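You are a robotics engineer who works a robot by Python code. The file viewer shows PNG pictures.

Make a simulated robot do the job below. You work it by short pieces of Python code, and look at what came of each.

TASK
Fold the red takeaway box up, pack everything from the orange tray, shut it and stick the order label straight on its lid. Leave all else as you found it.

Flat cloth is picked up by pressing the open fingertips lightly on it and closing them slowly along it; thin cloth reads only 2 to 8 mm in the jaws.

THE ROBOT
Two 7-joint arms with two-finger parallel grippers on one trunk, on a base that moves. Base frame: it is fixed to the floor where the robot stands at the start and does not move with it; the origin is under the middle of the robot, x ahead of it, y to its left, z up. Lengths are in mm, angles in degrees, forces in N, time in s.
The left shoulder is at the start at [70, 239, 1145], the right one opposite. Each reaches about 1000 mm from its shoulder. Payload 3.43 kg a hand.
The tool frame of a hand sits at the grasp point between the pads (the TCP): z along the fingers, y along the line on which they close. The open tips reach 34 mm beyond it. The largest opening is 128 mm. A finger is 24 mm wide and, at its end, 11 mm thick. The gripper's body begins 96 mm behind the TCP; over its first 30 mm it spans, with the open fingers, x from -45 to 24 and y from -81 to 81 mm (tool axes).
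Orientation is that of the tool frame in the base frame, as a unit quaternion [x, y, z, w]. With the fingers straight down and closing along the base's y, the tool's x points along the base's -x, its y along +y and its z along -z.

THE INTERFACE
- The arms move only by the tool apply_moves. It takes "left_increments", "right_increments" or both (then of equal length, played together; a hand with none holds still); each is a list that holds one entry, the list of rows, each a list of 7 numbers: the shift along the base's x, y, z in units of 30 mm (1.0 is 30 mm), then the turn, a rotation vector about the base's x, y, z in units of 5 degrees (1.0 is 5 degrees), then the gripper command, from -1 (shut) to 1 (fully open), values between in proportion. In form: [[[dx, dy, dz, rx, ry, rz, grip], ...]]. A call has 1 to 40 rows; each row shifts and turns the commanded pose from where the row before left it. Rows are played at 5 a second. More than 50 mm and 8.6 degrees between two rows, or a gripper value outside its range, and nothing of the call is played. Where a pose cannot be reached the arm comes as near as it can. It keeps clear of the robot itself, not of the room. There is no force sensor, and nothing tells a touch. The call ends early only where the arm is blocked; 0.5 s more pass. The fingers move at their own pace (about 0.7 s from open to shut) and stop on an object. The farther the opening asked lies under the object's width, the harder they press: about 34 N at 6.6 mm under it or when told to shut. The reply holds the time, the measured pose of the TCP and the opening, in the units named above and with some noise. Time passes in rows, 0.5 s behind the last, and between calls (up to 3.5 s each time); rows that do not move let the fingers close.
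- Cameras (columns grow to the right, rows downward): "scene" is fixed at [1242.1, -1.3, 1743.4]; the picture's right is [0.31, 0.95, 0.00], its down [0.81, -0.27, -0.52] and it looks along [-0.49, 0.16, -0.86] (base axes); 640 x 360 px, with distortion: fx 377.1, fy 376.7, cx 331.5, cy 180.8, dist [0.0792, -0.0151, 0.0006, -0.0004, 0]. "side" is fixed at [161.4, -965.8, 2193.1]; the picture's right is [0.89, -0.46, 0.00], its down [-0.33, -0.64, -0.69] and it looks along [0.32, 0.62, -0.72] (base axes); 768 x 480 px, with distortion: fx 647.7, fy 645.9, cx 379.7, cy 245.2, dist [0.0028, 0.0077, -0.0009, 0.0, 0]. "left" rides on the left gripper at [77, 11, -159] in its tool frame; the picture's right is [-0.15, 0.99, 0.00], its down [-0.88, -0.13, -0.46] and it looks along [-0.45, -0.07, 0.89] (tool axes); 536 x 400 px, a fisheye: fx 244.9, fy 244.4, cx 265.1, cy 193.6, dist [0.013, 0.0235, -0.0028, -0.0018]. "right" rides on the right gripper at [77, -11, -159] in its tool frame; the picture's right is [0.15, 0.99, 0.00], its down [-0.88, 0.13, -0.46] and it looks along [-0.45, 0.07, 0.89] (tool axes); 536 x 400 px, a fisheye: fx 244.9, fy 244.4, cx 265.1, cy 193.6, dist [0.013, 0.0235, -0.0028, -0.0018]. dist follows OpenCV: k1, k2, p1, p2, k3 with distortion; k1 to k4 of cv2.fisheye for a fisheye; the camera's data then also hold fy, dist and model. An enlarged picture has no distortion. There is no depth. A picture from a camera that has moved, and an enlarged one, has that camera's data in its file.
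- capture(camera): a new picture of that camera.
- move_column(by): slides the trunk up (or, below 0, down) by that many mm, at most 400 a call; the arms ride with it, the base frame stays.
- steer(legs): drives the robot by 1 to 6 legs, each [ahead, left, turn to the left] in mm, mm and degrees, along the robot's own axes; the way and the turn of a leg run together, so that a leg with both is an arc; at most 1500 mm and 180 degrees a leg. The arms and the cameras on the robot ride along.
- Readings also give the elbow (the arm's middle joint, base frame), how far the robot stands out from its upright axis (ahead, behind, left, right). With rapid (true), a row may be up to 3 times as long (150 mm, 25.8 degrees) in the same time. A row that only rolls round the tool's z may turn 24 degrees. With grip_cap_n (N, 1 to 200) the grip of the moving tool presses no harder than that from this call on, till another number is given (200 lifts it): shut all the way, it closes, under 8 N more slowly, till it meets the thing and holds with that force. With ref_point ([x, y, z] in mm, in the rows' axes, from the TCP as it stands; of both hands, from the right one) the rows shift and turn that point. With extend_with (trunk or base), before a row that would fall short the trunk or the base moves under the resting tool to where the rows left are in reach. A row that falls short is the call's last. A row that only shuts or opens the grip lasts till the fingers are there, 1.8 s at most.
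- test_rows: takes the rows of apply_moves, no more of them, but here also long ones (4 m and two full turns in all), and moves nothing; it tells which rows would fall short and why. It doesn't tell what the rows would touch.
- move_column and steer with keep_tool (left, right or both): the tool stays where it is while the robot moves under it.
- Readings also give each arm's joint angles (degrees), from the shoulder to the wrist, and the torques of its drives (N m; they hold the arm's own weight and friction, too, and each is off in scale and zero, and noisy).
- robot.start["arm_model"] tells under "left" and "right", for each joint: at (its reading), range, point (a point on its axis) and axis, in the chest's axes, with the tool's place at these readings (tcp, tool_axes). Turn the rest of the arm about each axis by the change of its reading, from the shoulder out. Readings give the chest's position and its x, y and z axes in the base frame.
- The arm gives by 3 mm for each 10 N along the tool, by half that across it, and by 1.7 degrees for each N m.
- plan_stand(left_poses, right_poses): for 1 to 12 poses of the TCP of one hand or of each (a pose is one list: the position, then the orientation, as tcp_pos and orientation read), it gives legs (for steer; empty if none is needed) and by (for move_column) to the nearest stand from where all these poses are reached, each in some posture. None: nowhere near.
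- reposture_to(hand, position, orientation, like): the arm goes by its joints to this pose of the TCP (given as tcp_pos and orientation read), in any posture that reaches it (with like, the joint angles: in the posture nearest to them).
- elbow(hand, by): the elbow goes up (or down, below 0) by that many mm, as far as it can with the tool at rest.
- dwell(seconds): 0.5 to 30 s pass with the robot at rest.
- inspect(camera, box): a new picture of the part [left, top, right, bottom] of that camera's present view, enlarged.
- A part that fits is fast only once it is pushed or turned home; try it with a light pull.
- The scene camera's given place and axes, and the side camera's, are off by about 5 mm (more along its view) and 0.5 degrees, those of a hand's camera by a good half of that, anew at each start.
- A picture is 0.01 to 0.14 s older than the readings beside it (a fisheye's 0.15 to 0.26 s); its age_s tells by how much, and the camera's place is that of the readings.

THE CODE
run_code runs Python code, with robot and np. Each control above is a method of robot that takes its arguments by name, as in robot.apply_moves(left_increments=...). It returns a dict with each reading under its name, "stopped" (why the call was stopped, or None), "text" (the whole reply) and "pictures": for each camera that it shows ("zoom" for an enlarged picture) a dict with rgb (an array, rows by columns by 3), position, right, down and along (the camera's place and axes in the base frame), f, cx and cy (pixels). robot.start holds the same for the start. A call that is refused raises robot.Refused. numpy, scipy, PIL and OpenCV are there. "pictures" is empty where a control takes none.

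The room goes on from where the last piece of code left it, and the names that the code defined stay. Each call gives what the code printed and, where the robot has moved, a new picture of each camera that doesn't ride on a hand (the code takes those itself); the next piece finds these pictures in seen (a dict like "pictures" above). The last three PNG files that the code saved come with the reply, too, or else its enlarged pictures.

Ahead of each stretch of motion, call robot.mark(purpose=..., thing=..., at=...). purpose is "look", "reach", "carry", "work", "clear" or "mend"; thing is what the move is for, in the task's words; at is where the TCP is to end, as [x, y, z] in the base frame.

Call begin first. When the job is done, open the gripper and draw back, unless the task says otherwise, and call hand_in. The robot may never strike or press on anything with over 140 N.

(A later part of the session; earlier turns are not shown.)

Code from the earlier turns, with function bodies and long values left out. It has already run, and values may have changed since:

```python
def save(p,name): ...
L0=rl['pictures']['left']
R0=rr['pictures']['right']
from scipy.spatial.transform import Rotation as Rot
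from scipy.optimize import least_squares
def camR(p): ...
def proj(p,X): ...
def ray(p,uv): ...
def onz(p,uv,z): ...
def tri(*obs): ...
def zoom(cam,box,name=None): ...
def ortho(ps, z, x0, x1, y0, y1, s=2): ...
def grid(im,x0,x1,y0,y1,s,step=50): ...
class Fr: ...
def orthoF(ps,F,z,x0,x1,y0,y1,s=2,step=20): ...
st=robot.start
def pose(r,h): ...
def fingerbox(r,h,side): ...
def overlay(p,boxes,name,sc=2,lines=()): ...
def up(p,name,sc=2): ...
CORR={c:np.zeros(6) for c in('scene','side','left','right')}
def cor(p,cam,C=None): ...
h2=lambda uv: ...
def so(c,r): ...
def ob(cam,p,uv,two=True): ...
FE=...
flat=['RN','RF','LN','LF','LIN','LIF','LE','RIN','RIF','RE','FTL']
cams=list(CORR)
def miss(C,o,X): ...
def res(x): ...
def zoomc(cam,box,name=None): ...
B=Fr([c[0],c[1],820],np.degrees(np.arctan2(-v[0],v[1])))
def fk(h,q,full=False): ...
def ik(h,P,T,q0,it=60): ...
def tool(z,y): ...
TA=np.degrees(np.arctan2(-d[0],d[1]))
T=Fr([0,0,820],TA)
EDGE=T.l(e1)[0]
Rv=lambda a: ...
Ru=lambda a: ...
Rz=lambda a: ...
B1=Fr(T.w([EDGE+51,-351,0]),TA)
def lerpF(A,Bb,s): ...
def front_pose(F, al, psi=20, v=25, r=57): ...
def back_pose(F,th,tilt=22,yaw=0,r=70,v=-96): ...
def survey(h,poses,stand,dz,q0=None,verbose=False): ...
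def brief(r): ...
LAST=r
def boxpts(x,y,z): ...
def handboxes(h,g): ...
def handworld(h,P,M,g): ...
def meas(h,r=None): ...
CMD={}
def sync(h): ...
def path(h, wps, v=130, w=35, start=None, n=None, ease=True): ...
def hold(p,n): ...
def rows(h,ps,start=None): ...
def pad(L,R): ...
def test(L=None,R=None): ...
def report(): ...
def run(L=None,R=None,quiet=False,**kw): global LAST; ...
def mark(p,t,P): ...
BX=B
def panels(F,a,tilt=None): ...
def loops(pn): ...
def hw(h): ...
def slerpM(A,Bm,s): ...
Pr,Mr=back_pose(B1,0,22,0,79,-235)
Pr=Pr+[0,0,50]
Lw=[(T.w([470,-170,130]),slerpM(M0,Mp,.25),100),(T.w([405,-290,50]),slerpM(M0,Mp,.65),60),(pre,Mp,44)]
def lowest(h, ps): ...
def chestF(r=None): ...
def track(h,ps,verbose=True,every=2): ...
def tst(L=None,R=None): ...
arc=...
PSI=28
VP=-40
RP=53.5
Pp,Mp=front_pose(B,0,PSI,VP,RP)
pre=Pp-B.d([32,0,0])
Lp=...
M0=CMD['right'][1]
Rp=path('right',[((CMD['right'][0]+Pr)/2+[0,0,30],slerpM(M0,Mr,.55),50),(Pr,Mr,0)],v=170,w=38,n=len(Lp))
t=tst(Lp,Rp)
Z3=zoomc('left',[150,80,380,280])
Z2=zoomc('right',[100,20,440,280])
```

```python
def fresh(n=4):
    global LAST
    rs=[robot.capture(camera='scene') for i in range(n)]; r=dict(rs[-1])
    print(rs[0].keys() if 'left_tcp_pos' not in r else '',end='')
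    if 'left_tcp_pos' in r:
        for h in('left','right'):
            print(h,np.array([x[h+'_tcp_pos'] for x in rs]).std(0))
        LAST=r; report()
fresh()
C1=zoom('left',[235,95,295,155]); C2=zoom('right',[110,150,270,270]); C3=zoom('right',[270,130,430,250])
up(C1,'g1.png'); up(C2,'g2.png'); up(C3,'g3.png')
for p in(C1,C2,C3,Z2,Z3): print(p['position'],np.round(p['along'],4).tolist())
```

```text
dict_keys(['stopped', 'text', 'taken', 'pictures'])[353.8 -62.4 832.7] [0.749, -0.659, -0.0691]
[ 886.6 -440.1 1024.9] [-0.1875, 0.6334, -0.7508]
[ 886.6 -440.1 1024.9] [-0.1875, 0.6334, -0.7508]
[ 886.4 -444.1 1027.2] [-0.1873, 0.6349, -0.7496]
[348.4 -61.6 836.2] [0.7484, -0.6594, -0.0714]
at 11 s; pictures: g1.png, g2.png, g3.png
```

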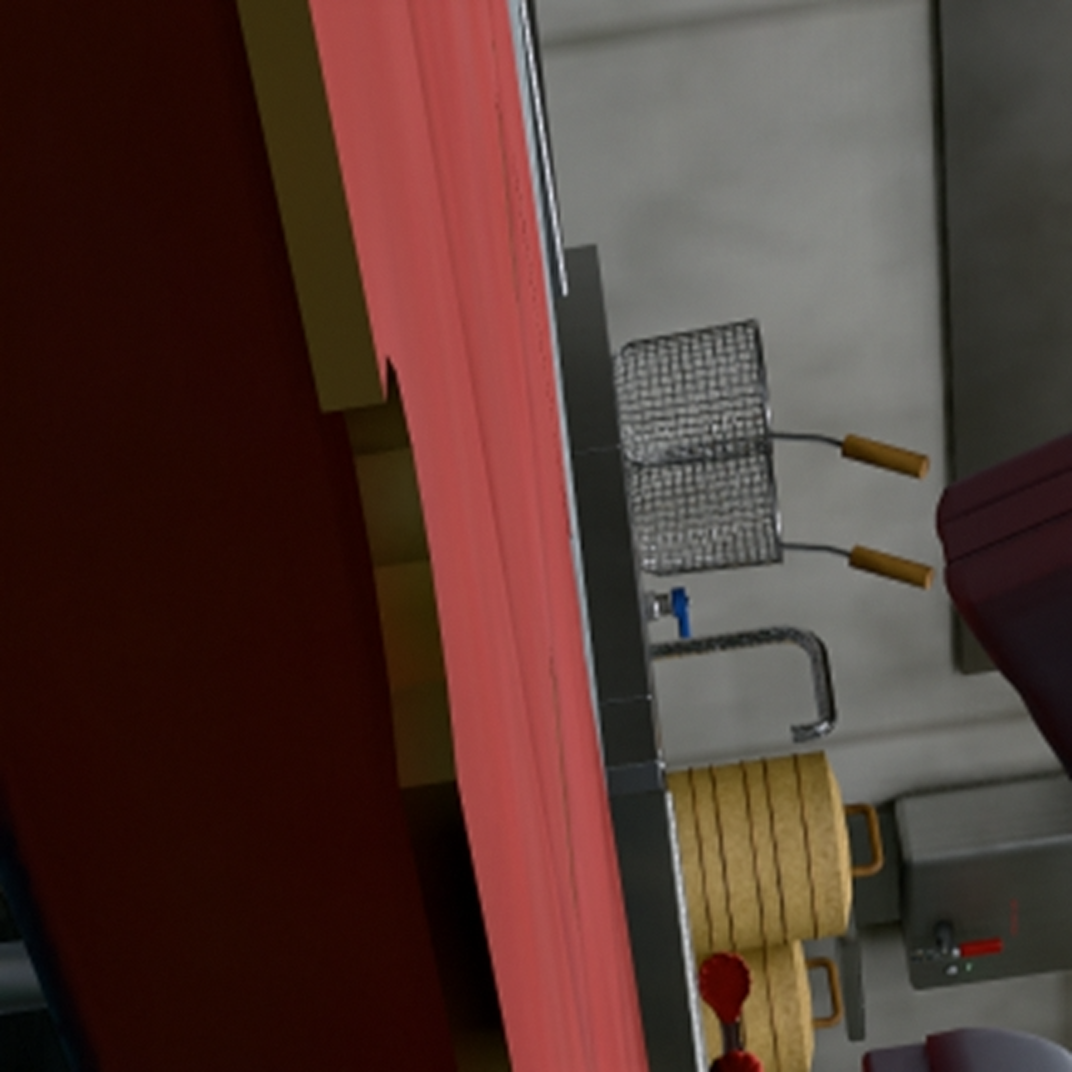

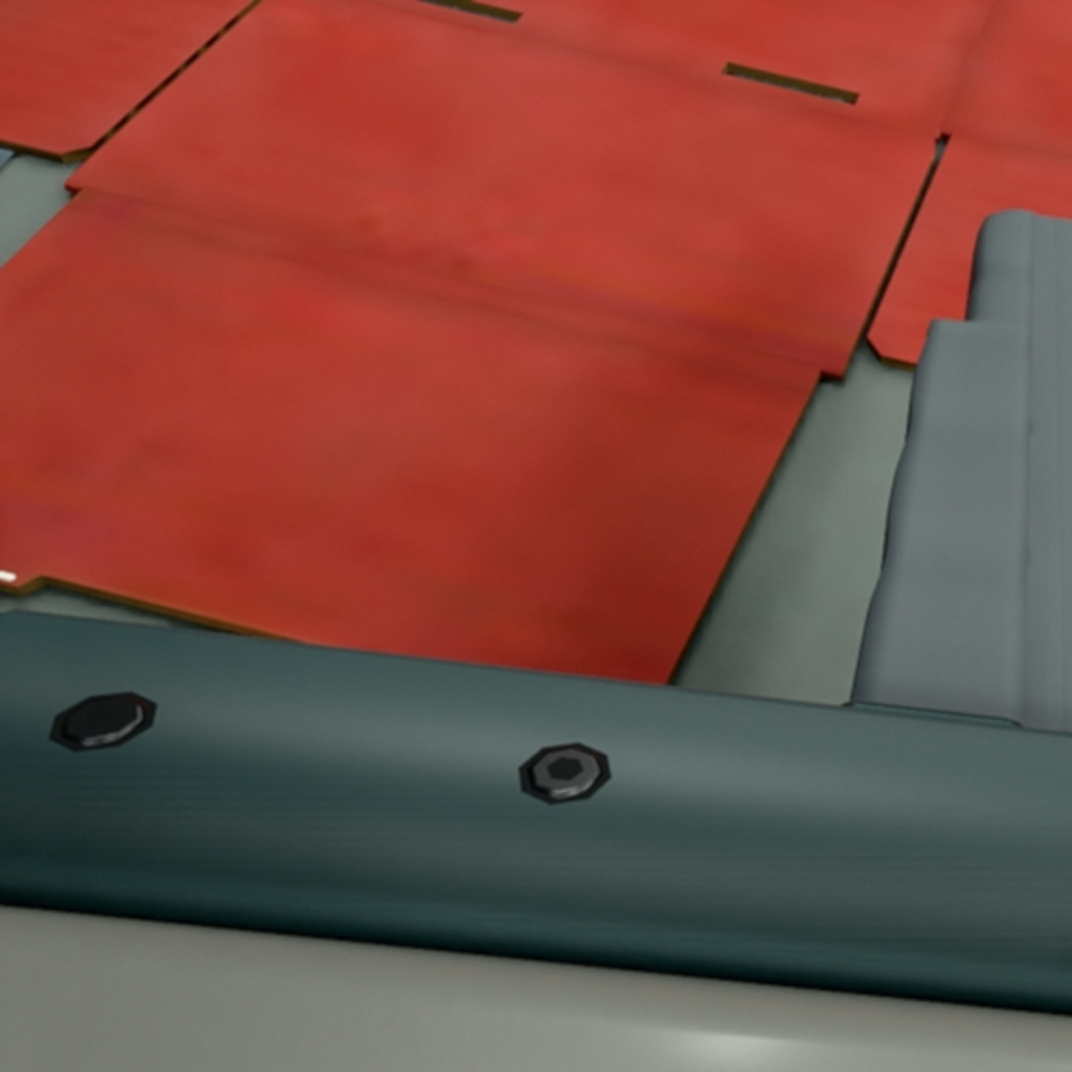

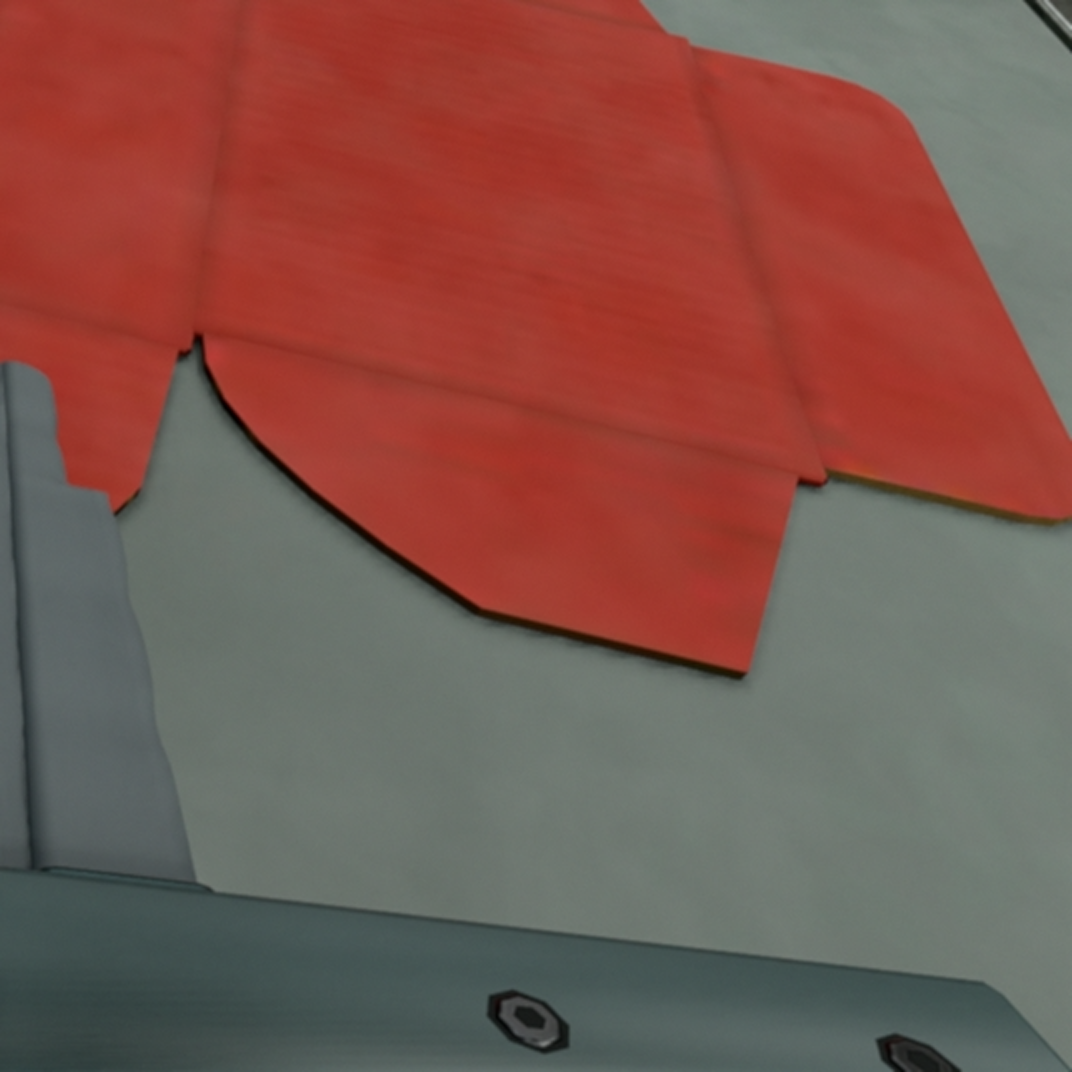

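```python
MNT={}
for h,p in(('left',L0),('right',R0)):
    P,M,_=meas(h,st); MNT[h]=(M.T@(p['position']-P),camR(p)@M); print(h,MNT[h][0])
def toolnow(h):
    p=zoom(h,[200,150,260,210]); M=camR(p).T@MNT[h][1]; return p['position']-M@MNT[h][0],M,LAST[h+'_finger_gap']
def hw(h): return handworld(h,*toolnow(h))
def report2():
    for h in('left','right'):
        P,M,g=toolnow(h); c=CMD[h]; print(h,'settled',BX.l(P),'err',(P-c[0])@BX.R,'rot',np.degrees(Rot.from_matrix(M@c[1].T).as_rotvec())@BX.R)
report2()
# notch corner (left side), top and bottom of the board
FE['NOT']=[ob('left',C1,(387,402)),so(818,1205)]
FE['RF'].append(ob('right',C2,(791,83)))
FE['LFC']=[so(970,269),ob('right',C3,(748,671))]
FE['ROB']=[so(1109,643),ob('right',C2,(843,374))]
FE['ROF']=[so(1190,952),ob('right',C2,(66,184))]
flat+=['NOT','LFC','ROB','ROF']; names=list(FE)
X0=np.array([tri(*[(cor(p,c),uv) for c,p,uv in FE[n]])[0] for n in names])
sol=least_squares(res,np.r_[np.concatenate([CORR[c] for c in cams]),820,0,0,0,X0.ravel()]); x=sol.x
for i,c in enumerate(cams): CORR[c]=x[6*i:6*i+6].copy(); print(c,np.round(CORR[c],2).tolist())
print(x[24:28],'rms',np.sqrt(np.mean(sol.fun**2)),np.abs(sol.fun).max())
PT=dict(zip(names,x[28:].reshape(-1,3)))
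for n in names: print(n,B.l(PT[n]),[np.round(miss(CORR,o,PT[n]),1).tolist() for o in FE[n]])
c1=cor(C1,'left'); dd=np.linalg.norm(PT['NOT']-c1['position']); r2=ray(c1,[h2((387,402)),h2((323,412))]); print('thickness',np.linalg.norm(r2[0]-r2[1])*dd,(c1['position']+r2*dd))
```

```text
left [  78.    10.4 -158.7]
right [  76.5   -9.1 -158. ]
left settled [-195.2  -25.     1.6] err [-0.6 -1.   2.4] rot [ 0.   0.3 -0.3]
right settled [ 121.2 -257.1   74.9] err [-2.2 -6.  -0.9] rot [ 0.1 -0.   0. ]
scene [-0.13, -0.58, -0.39, 5.58, 3.21, -2.7]
side [-0.06, 0.14, 0.19, -2.86, 1.83, -6.72]
left [0.1, 0.25, 0.26, 3.98, 3.13, -6.24]
right [-0.0, -0.21, -0.06, -2.22, 1.37, -5.27]
[823.8   0.7  -0.2  -1.1] rms 0.6961461818287593 2.2410564012254683
RN [ -42.2 -116.     3.9] [[0.4, 0.0], [-0.2, 0.1], [-0.1, 0.3]]
RF [  41.2 -116.     4.2] [[-0.1, -0.2], [-0.4, 0.3], [-0.2, 0.3], [0.4, -0.2], [0.1, 0.2]]
LN [-42.3 117.6   3.7] [[0.1, 0.0], [-0.1, 0.0]]
LF [ 41.3 117.4   3.8] [[0.1, -0.1], [-0.1, 0.0]]
FTR [-156.9 -119.1    4.4] [[-0.4, 0.1], [0.5, -0.0]]
FTL [-156.7  121.6    3.4] [[0.6, 0.2], [0.2, 0.1], [-0.6, 0.2]]
LIN [-73.4 284.8   3.5] [[-0.2, 0.1], [0.3, 0.1], [-0.2, 0.2]]
LIF [ 72.9 284.9   3.7] [[0.4, -0.6], [-0.5, -0.1], [0.0, 0.3]]
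LE [-138.9  195.7    3.7] [[0.3, 0.5], [0.4, -0.5], [-0.4, 0.3]]
RIN [ -72.9 -282.7    3.9] [[-0.2, 0.5], [-0.6, -0.1]]
RIF [  72.2 -283.4    3.5] [[-0.1, -0.4], [0.4, -0.3]]
RE [ 138.3 -194.2    3.5] [[-0.1, -0.3], [0.2, -0.3]]
O [-72.1 521.9  11.4] [[1.1, 0.1], [-0.9, -0.2], [0.4, 0.3]]
C [-23.3 659.3  17.9] [[-0.4, 0.2], [0.2, 0.1], [-0.6, -0.2]]
S [-63.5 667.4  16.8] [[0.2, -0.1], [-0.0, -0.1], [0.3, 0.2]]
O2 [-20.4 816.6  31.4] [[-0.1, 0.2], [-0.1, -0.2]]
SA [-149.6  648.9   25.4] [[0.1, -0.1], [0.1, 0.1]]
NOT [-157.5   11.4    3.9] [[-0.3, -0.1], [-0.1, -0.0]]
LFC [ 280.2 -180.     4.1] [[0.3, 0.1], [-0.3, 0.3]]
ROB [  79.9 -200.9    3.7] [[-0.2, -0.4], [0.4, 0.2]]
ROF [ -80.5 -201.4    3.9] [[-0.1, -0.3], [0.2, 0.3]]
thickness 2.8366030714142028 [[ 515.8 -133.3  824.2]
 [ 515.6 -133.2  821.4]]
at 11 s; pictures: 104_zoom.png, 105_zoom.png
```

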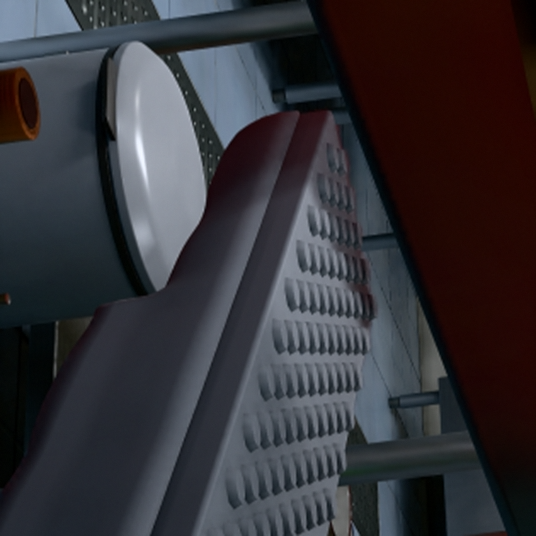

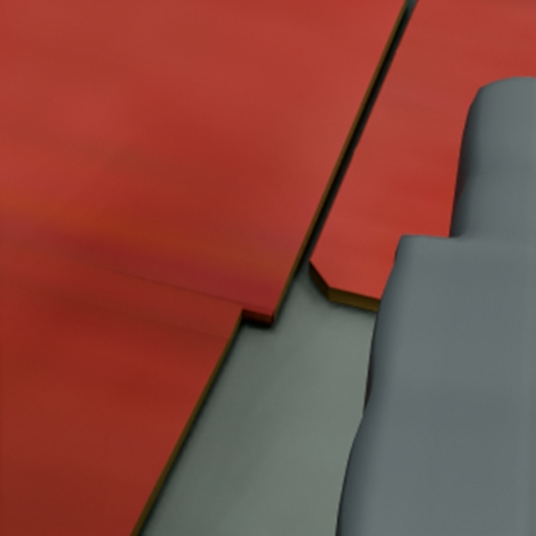

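```python
MNT['left']=(np.array([77.3,10.8,-158.9]),MNT['left'][1]); MNT['right']=(np.array([76.9,-10.6,-158.7]),MNT['right'][1])
import os,glob
def toolnow(h,n=3):
    ps=[robot.capture(camera=h)['pictures'][h] for i in range(n)]
    M=Rot.from_matrix([camR(p).T@MNT[h][1] for p in ps]).mean().as_matrix()
    return np.mean([p['position'] for p in ps],0)-M@MNT[h][0],M,LAST[h+'_finger_gap']
def resync(h): P,M,g=toolnow(h); CMD[h]=(P,M,CMD[h][2])
ZM=822.4
B=Fr(np.r_[B.w([-0.4,0.75,0])[:2],ZM],B.a); T=Fr([0,0,ZM],TA); B1=Fr(T.w([EDGE+51,-351,0]),TA); BX=B1
resync('left');resync('right')
def front_pose(F,al,psi=28,v=-40,r=53.5):
    z=np.array([np.cos(np.radians(psi)),-np.sin(np.radians(psi)),0]); M=tool(z,[0,0,1]); p=np.array([-r,v,0])-34*z
    return F.w(Rv(al)@p+[-78.7,0,0]),F.R@Rv(al)@M
Pp,Mp=front_pose(B,0)
mark('reach','front wall of the red takeaway box',Pp)
run(path('left',[(Pp,Mp,22)],v=70)+[(Pp,Mp,0)],quiet=True)
print('gap',LAST['left_finger_gap'],B.l(meas('left')[0]),B.l(Pp))
if 0.3<LAST['left_finger_gap']<5:
    sm=lambda s:s*s*(3-2*s)
    arc=[front_pose(lerpF(B,B1,sm(min(1,a/90))),a)+(0,) for a in np.linspace(0,90,16)[1:]]
    mark('work','front wall of the red takeaway box',arc[-1][0])
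    run(path('left',arc,v=90,w=28))
def look(a,F=None,tilt=None,sb=(90,110,360,355),db=(290,200,560,440),hands=False):
    ln=loops(panels(F or BX,a,tilt)) if a is not None else []
    global ZS,ZD
    ZS=zoomc('scene',sb); ZD=zoomc('side',db); hb=(hw('left')[:2]+hw('right')[:2]) if hands else []
    overlay(ZS,hb,'g1.png',lines=ln); overlay(ZD,hb,'g2.png',lines=ln)
look({'F':90})
```

```text
gap 2.8 [-161.9  -25.4   -2. ] [-162.2  -24.     0. ]
t 16.9
left box [-80.6 -25.3  85.2] err [-1.9 -1.3  1.7] rot [ 0.  -0.7  0.2] gap 2.8 q [  76.   28. -108.  121.   60.  -48.   10.]
right box [ 154.9 -271.4   72.8] err [-1.5  0.3  0.9] rot [0.  0.1 0.1] gap 0.3 q [  50.   38.  -58.   46.  -46.   80. -105.]
at 17 s; pictures: scene, side, g1.png, g2.png
```

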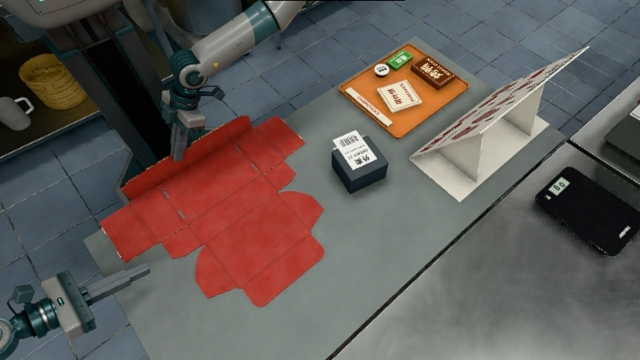

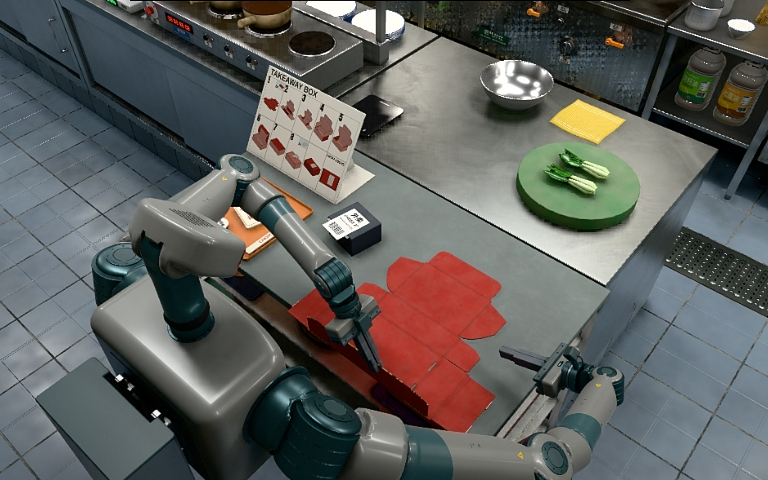

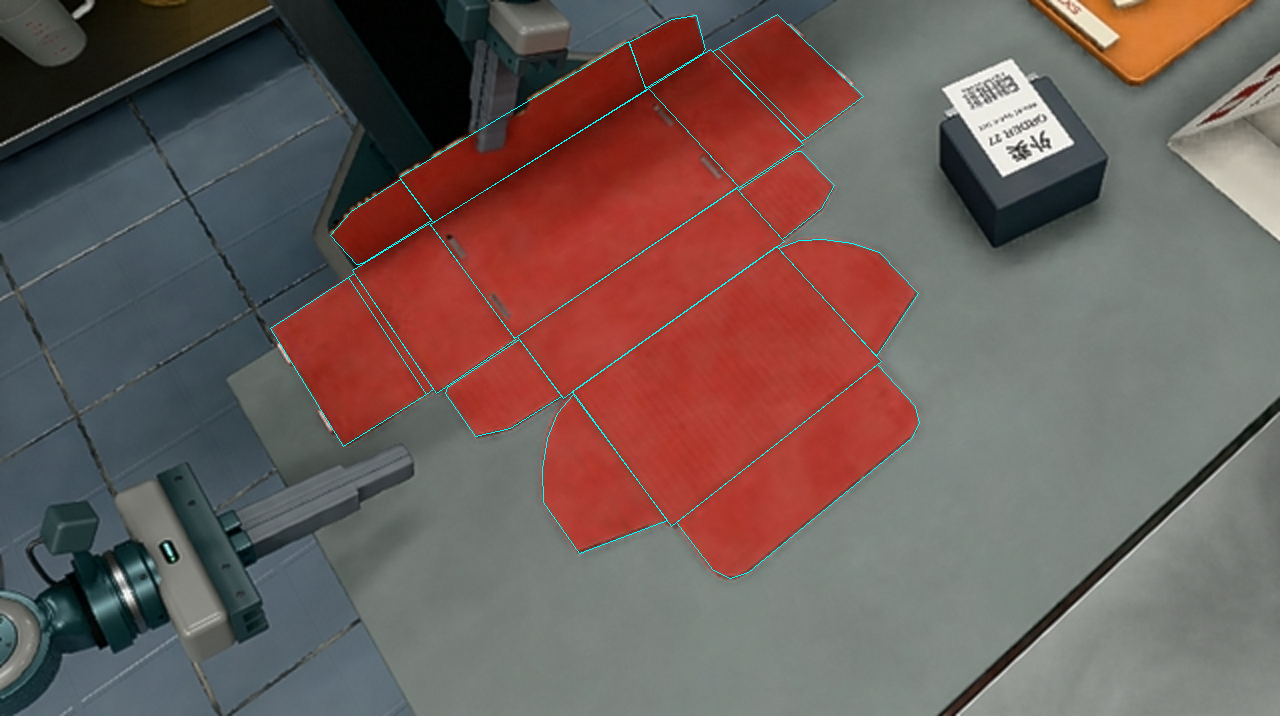

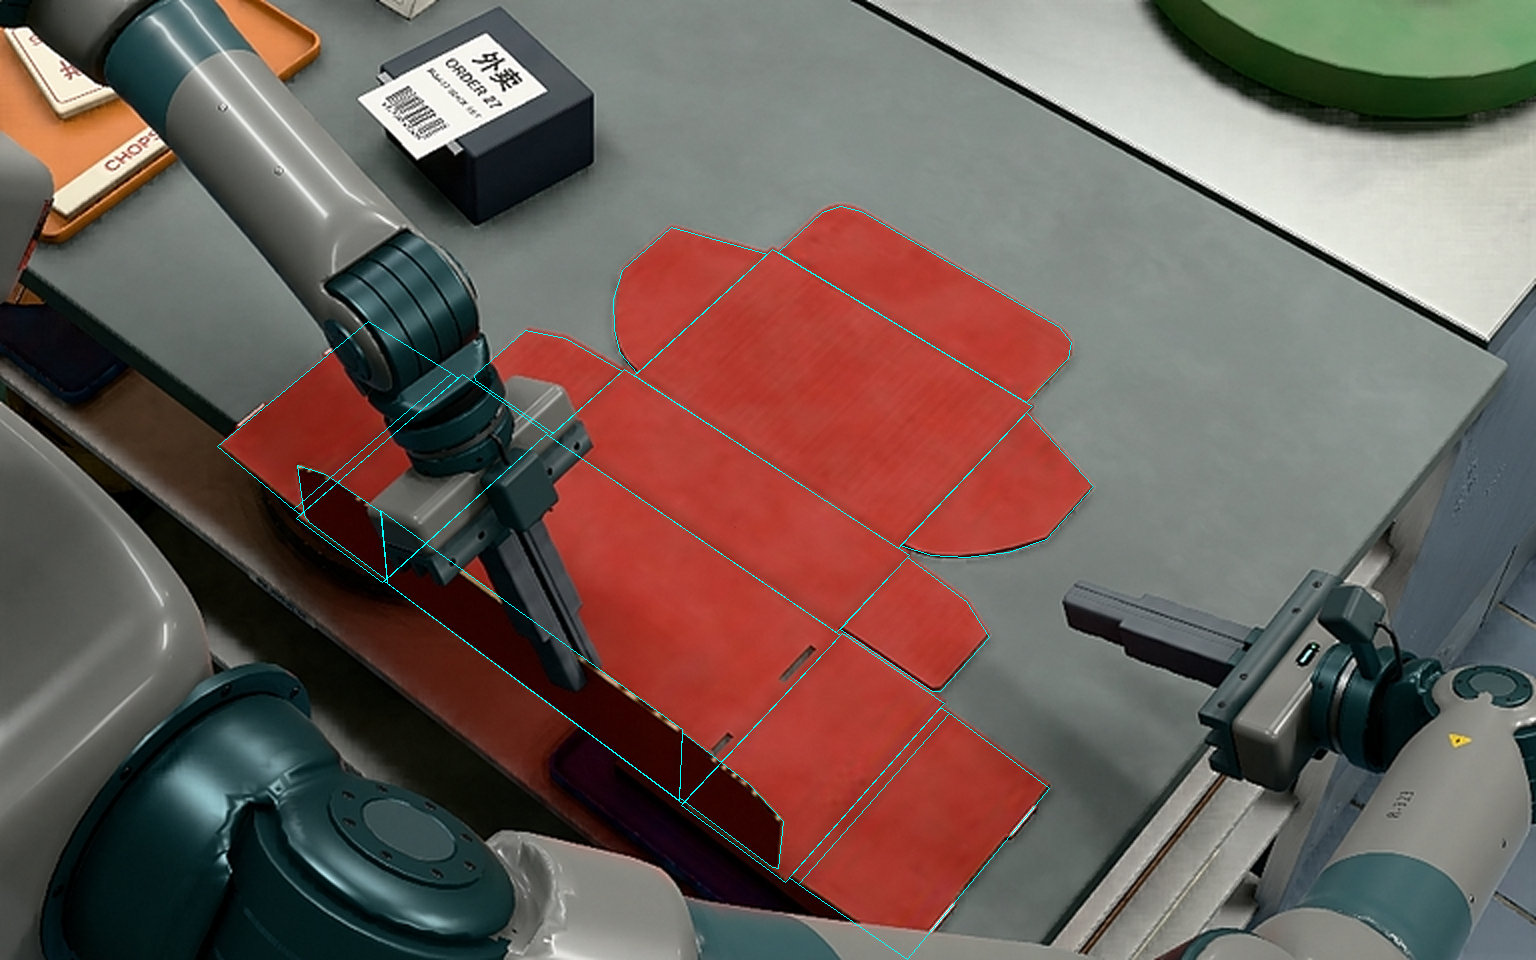

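```python
print(T.l(LAST['left_elbow']),T.l(LAST['right_elbow']))
def about(F,pose_,R,c):
    Rw=F.R@R@F.R.T; cw=F.w(c); return (Rw@(pose_[0]-cw)+cw,Rw@pose_[1])+tuple(pose_[2:3])
def tipose(F,tip,z,y,g=0):
    M=tool(z,y); return (F.w(np.array(tip,float)-34*M[:,2]),F.R@M,g)
L90=CMD['left']; PIV=[0,123.2,-1.4]
Lr=path('left',[about(B1,L90,Ru(-f),PIV) for f in(4,8,11)],v=40,w=10)
zR=[0,np.cos(np.radians(22)),-np.sin(np.radians(22))]; yR=B1.R.T@CMD['right'][1][:,1]; print(yR); yR=[np.sign(yR[0]),0,0]
Rr=path('right',[tipose(B1,[158,-218,15],zR,yR)],n=len(Lr))
mark('work','red takeaway box',Lr[-1][0])
run(Lr,Rr)
def tl(R,c): c=np.array(c,float); return (R,c-R@c)
look({'F':90,'oL':11,'BL':11,'lidL':11},tilt=tl(Ru(-11),PIV))
Z3=zoomc('right',[100,20,440,280]); overlay(Z3,hw('right')[:2],'g3.png',lines=loops(panels(B1,{'F':90,'oL':11,'BL':11,'lidL':11},tl(Ru(-11),PIV))))
```

```text
[431.2  59.8 389.7] [ 344.5 -833.3  279.4]
[1. 0. 0.]
t 19.1
left box [-78.2  -5.7 108.6] err [ 0.5 -0.6 -1.5] rot [ 1.5 -0.4 -0. ] gap 2.8 q [  76.   36. -108.  123.   62.  -38.    4.]
right box [ 157.4 -247.7   28.4] err [-0.6  1.8  0.7] rot [0.1 0.  0.2] gap 0.3 q [  49.   32.  -58.   38.  -47.   80. -110.]
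at 19 s; pictures: scene, side, g1.png, g2.png, g3.png
```

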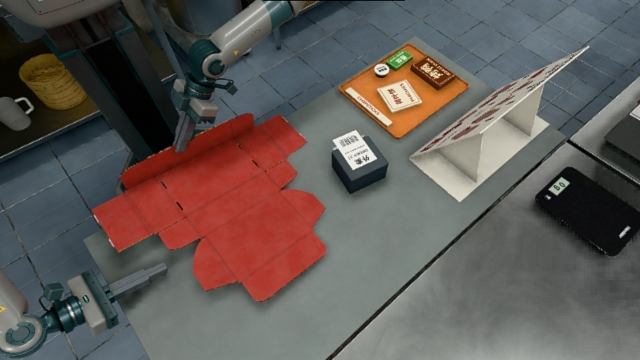

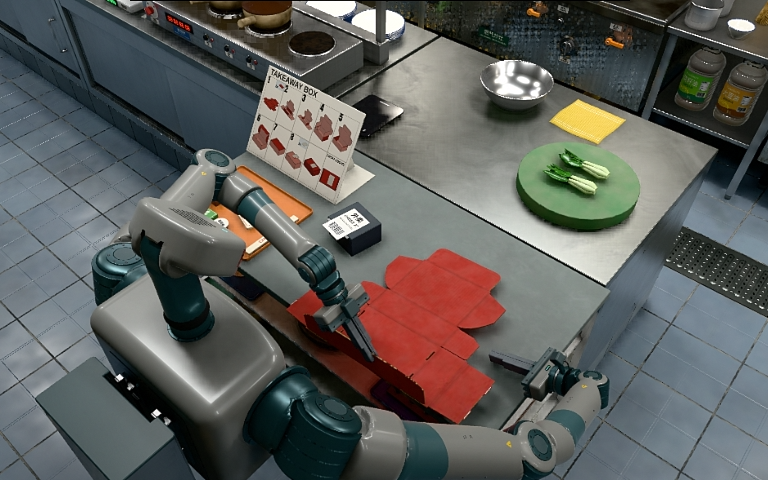

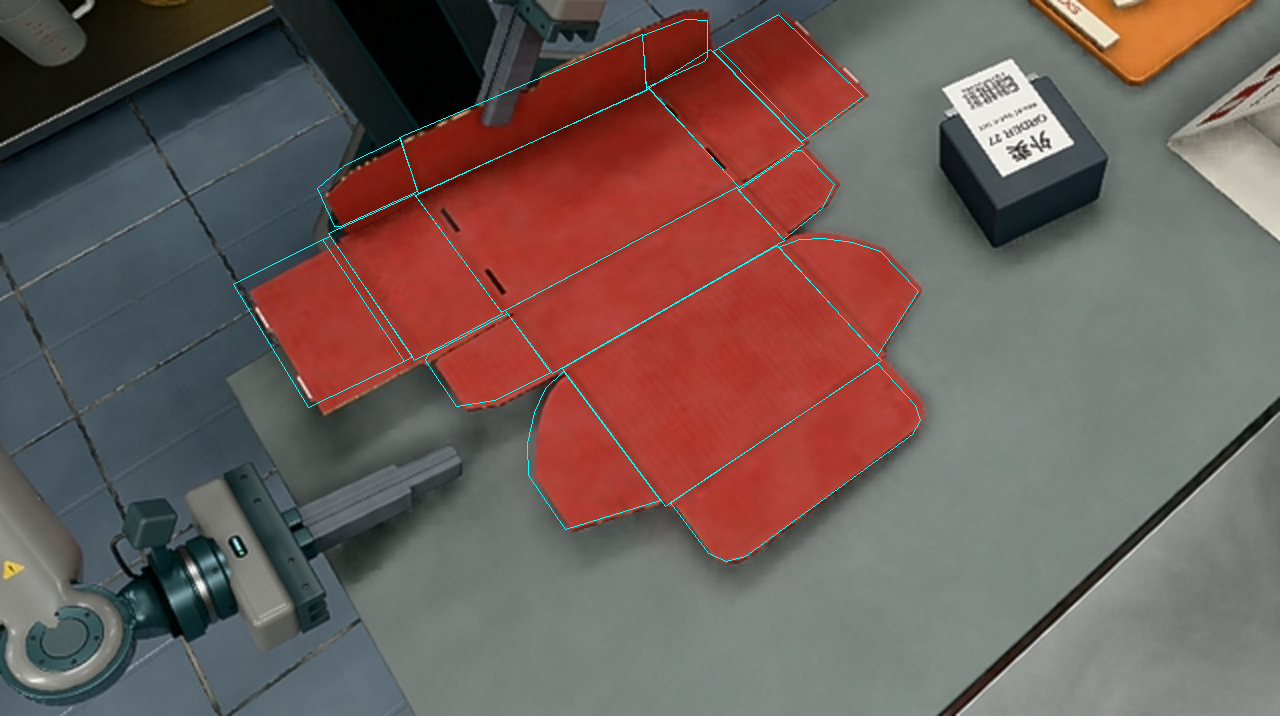

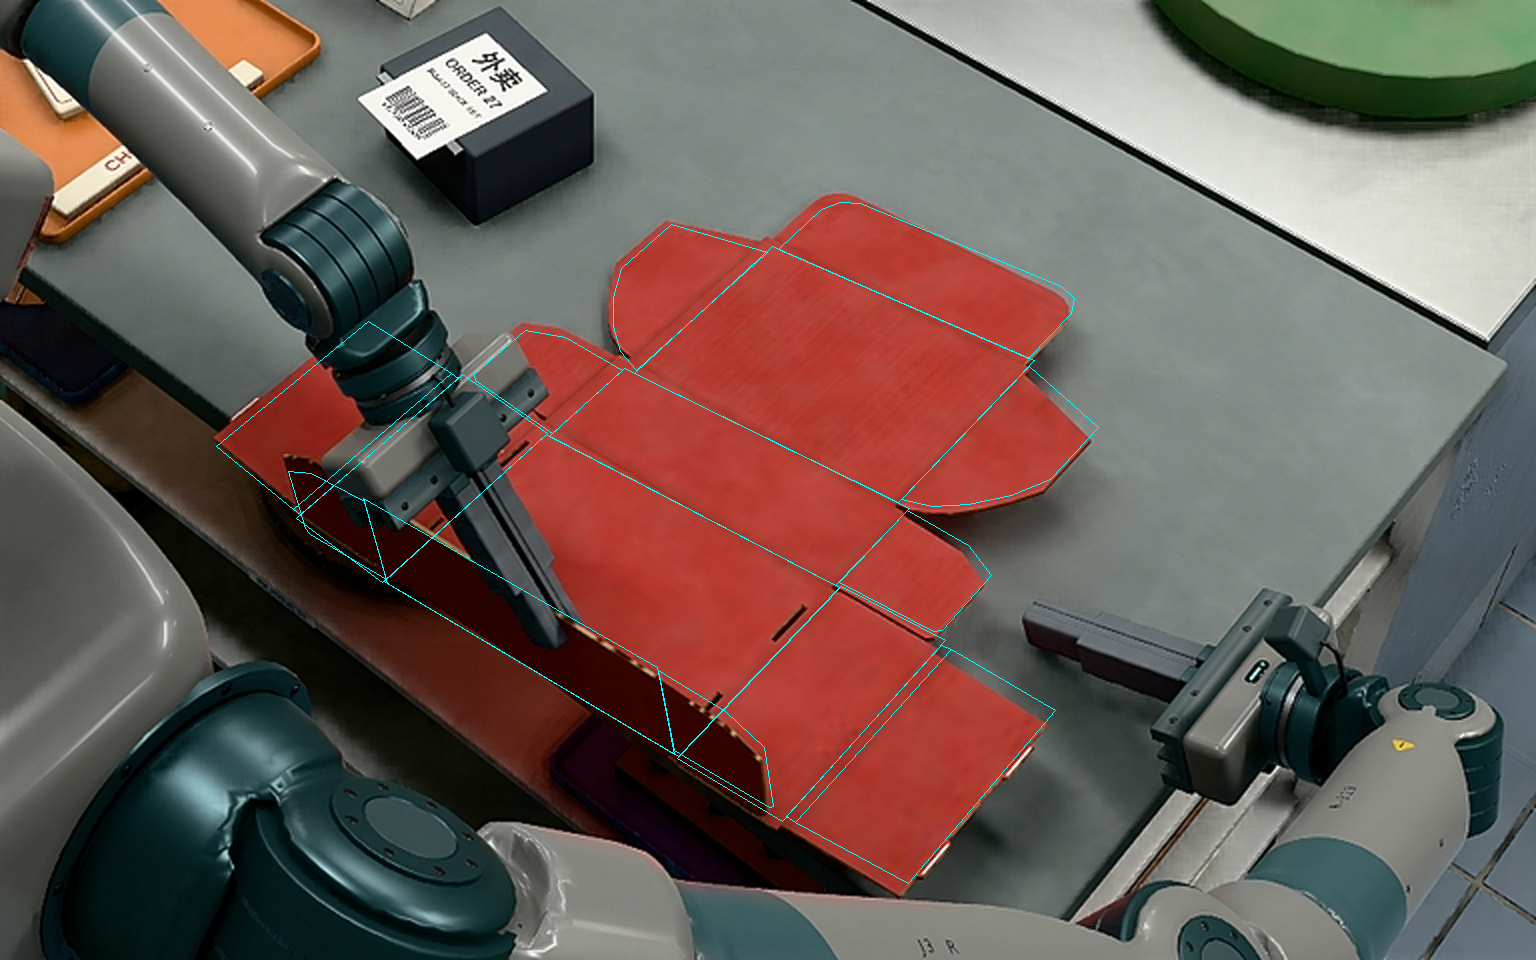

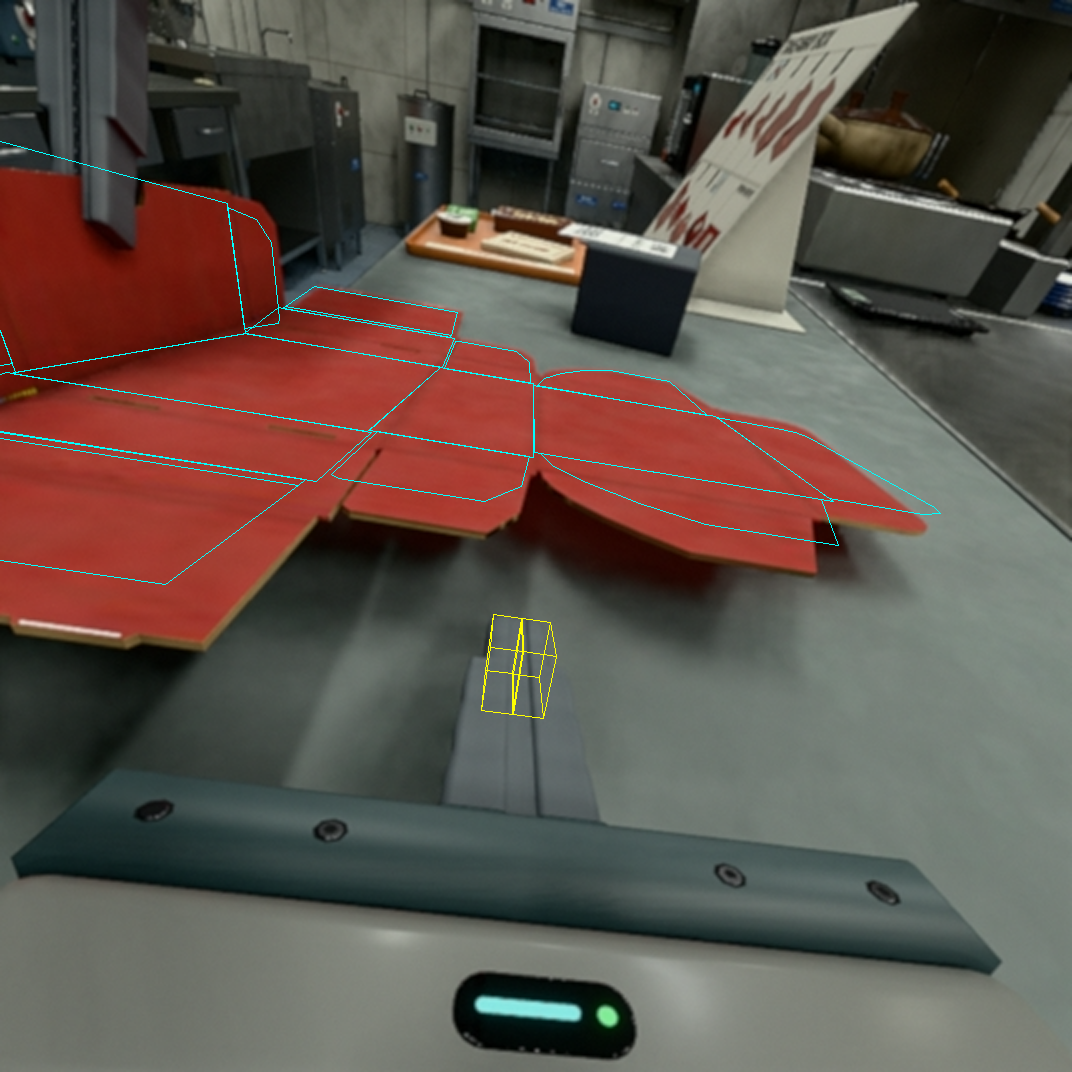

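```python
def tb(*obs,F=None):
    X,e=tri(*[(p,h2(uv)) for p,uv in obs]); return np.round((F or BX).l(X),1).tolist(),np.round(e,1).tolist()
print('lid flap R corner',tb((Z3,(815,571)),(ZS,(573,529)),(ZD,(1091,441))))
print('inner R back',tb((Z3,(204,641)),(ZS,(324,413)),(ZD,(1045,727))))
print('ear R corner',tb((Z3,(486,533)),(ZS,(470,410)),(ZD,(983,587))))
print('notch R',tb((Z3,(538,470)),(ZS,(566,372)),(ZD,(898,503))))
print('lid flap L corner',tb((ZS,(921,289)),(ZD,(668,221))))
print('notch L',tb((ZS,(779,243)),(ZD,(630,361)),(Z3,(538,376))))
print('inner L back',tb((ZS,(868,95)),(Z3,(462,312))))
report2()
```

```text
lid flap R corner ([281.2, -172.5, 43.4], [0.9, 1.2, 0.6])
inner R back ([72.8, -273.5, 56.6], [1.0, 0.7, 0.5])
ear R corner ([140.1, -184.3, 43.9], [0.8, 0.5, 1.1])
notch R ([160.6, -106.0, 37.6], [1.7, 1.3, 1.4])
lid flap L corner ([282.8, 184.5, 3.2], [0.0, 0.0])
notch L ([160.1, 115.5, 8.2], [1.9, 2.0, 0.3])
inner L back ([76.7, 289.5, 0.3], [0.8, 0.8])
left settled [-79.1  -6.6 108.3] err [-0.4 -1.4 -1.8] rot [ 1.6 -0.3  0. ]
right settled [ 158.8 -247.    28.2] err [0.8 2.5 0.5] rot [0.1 0.  0. ]
at 19 s; pictures: none, as the robot has not moved
```

```python
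def zt(t,yaw=0): return Rz(-yaw)@np.array([0,np.cos(np.radians(t)),-np.sin(np.radians(t))])
Rr=path('right',[tipose(B1,[166,-160,14.5],zt(20.5),yR),tipose(B1,[171,-86,14.5],zt(20),yR)],v=90)
mark('reach','back wall of the red takeaway box',Rr[-1][0]); run(None,Rr,quiet=True)
Pm,Mm,_=toolnow('left')
Rc=Ru(-7.5); tcur=np.array([0.5,4.7,21.5])
pl=Rc.T@(B1.l(Pm)-tcur); Ml=Rc.T@B1.R.T@Mm; print('hand in blank frame',pl)
def Lpose(s,al):
    R=Ru(-7.5*(1-s)); t=tcur*(1-s)+np.array([0,2,0.5])*s; hc=np.array([-78.7,0,0])
    return (B1.w(R@(Rv(al-90)@(pl-hc)+hc)+t),B1.R@R@Rv(al-90)@Ml,0)
Lr=path('left',[Lpose(.5,95),Lpose(1,104),Lpose(1,118)],v=50,w=18)
print(tst(Lr))
mark('work','front wall of the red takeaway box',Lr[-1][0]); run(Lr)
look({'F':110},sb=(90,90,360,335))
Z3=zoomc('right',[100,20,440,280]); up(Z3,'g3.png')
```

```text
hand in blank frame [-80.  -18.6  84.9]
every row is in reach
t 23.9
left box [-39.9 -15.7  74. ] err [ 0.1  0.9 -2. ] rot [0.4 0.  1.6] gap 2.6 q [  74.   26. -104.   96.  113.  -52.  -25.]
right box [ 172.7 -120.1   25.2] err [ 1.7 -2.1 -0.9] rot [-0.2  0.2 -0.1] gap 0.3 q [  48.   25.  -59.   44.  -49.   70. -104.]
at 24 s; pictures: scene, side, g1.png, g2.png, g3.png
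```

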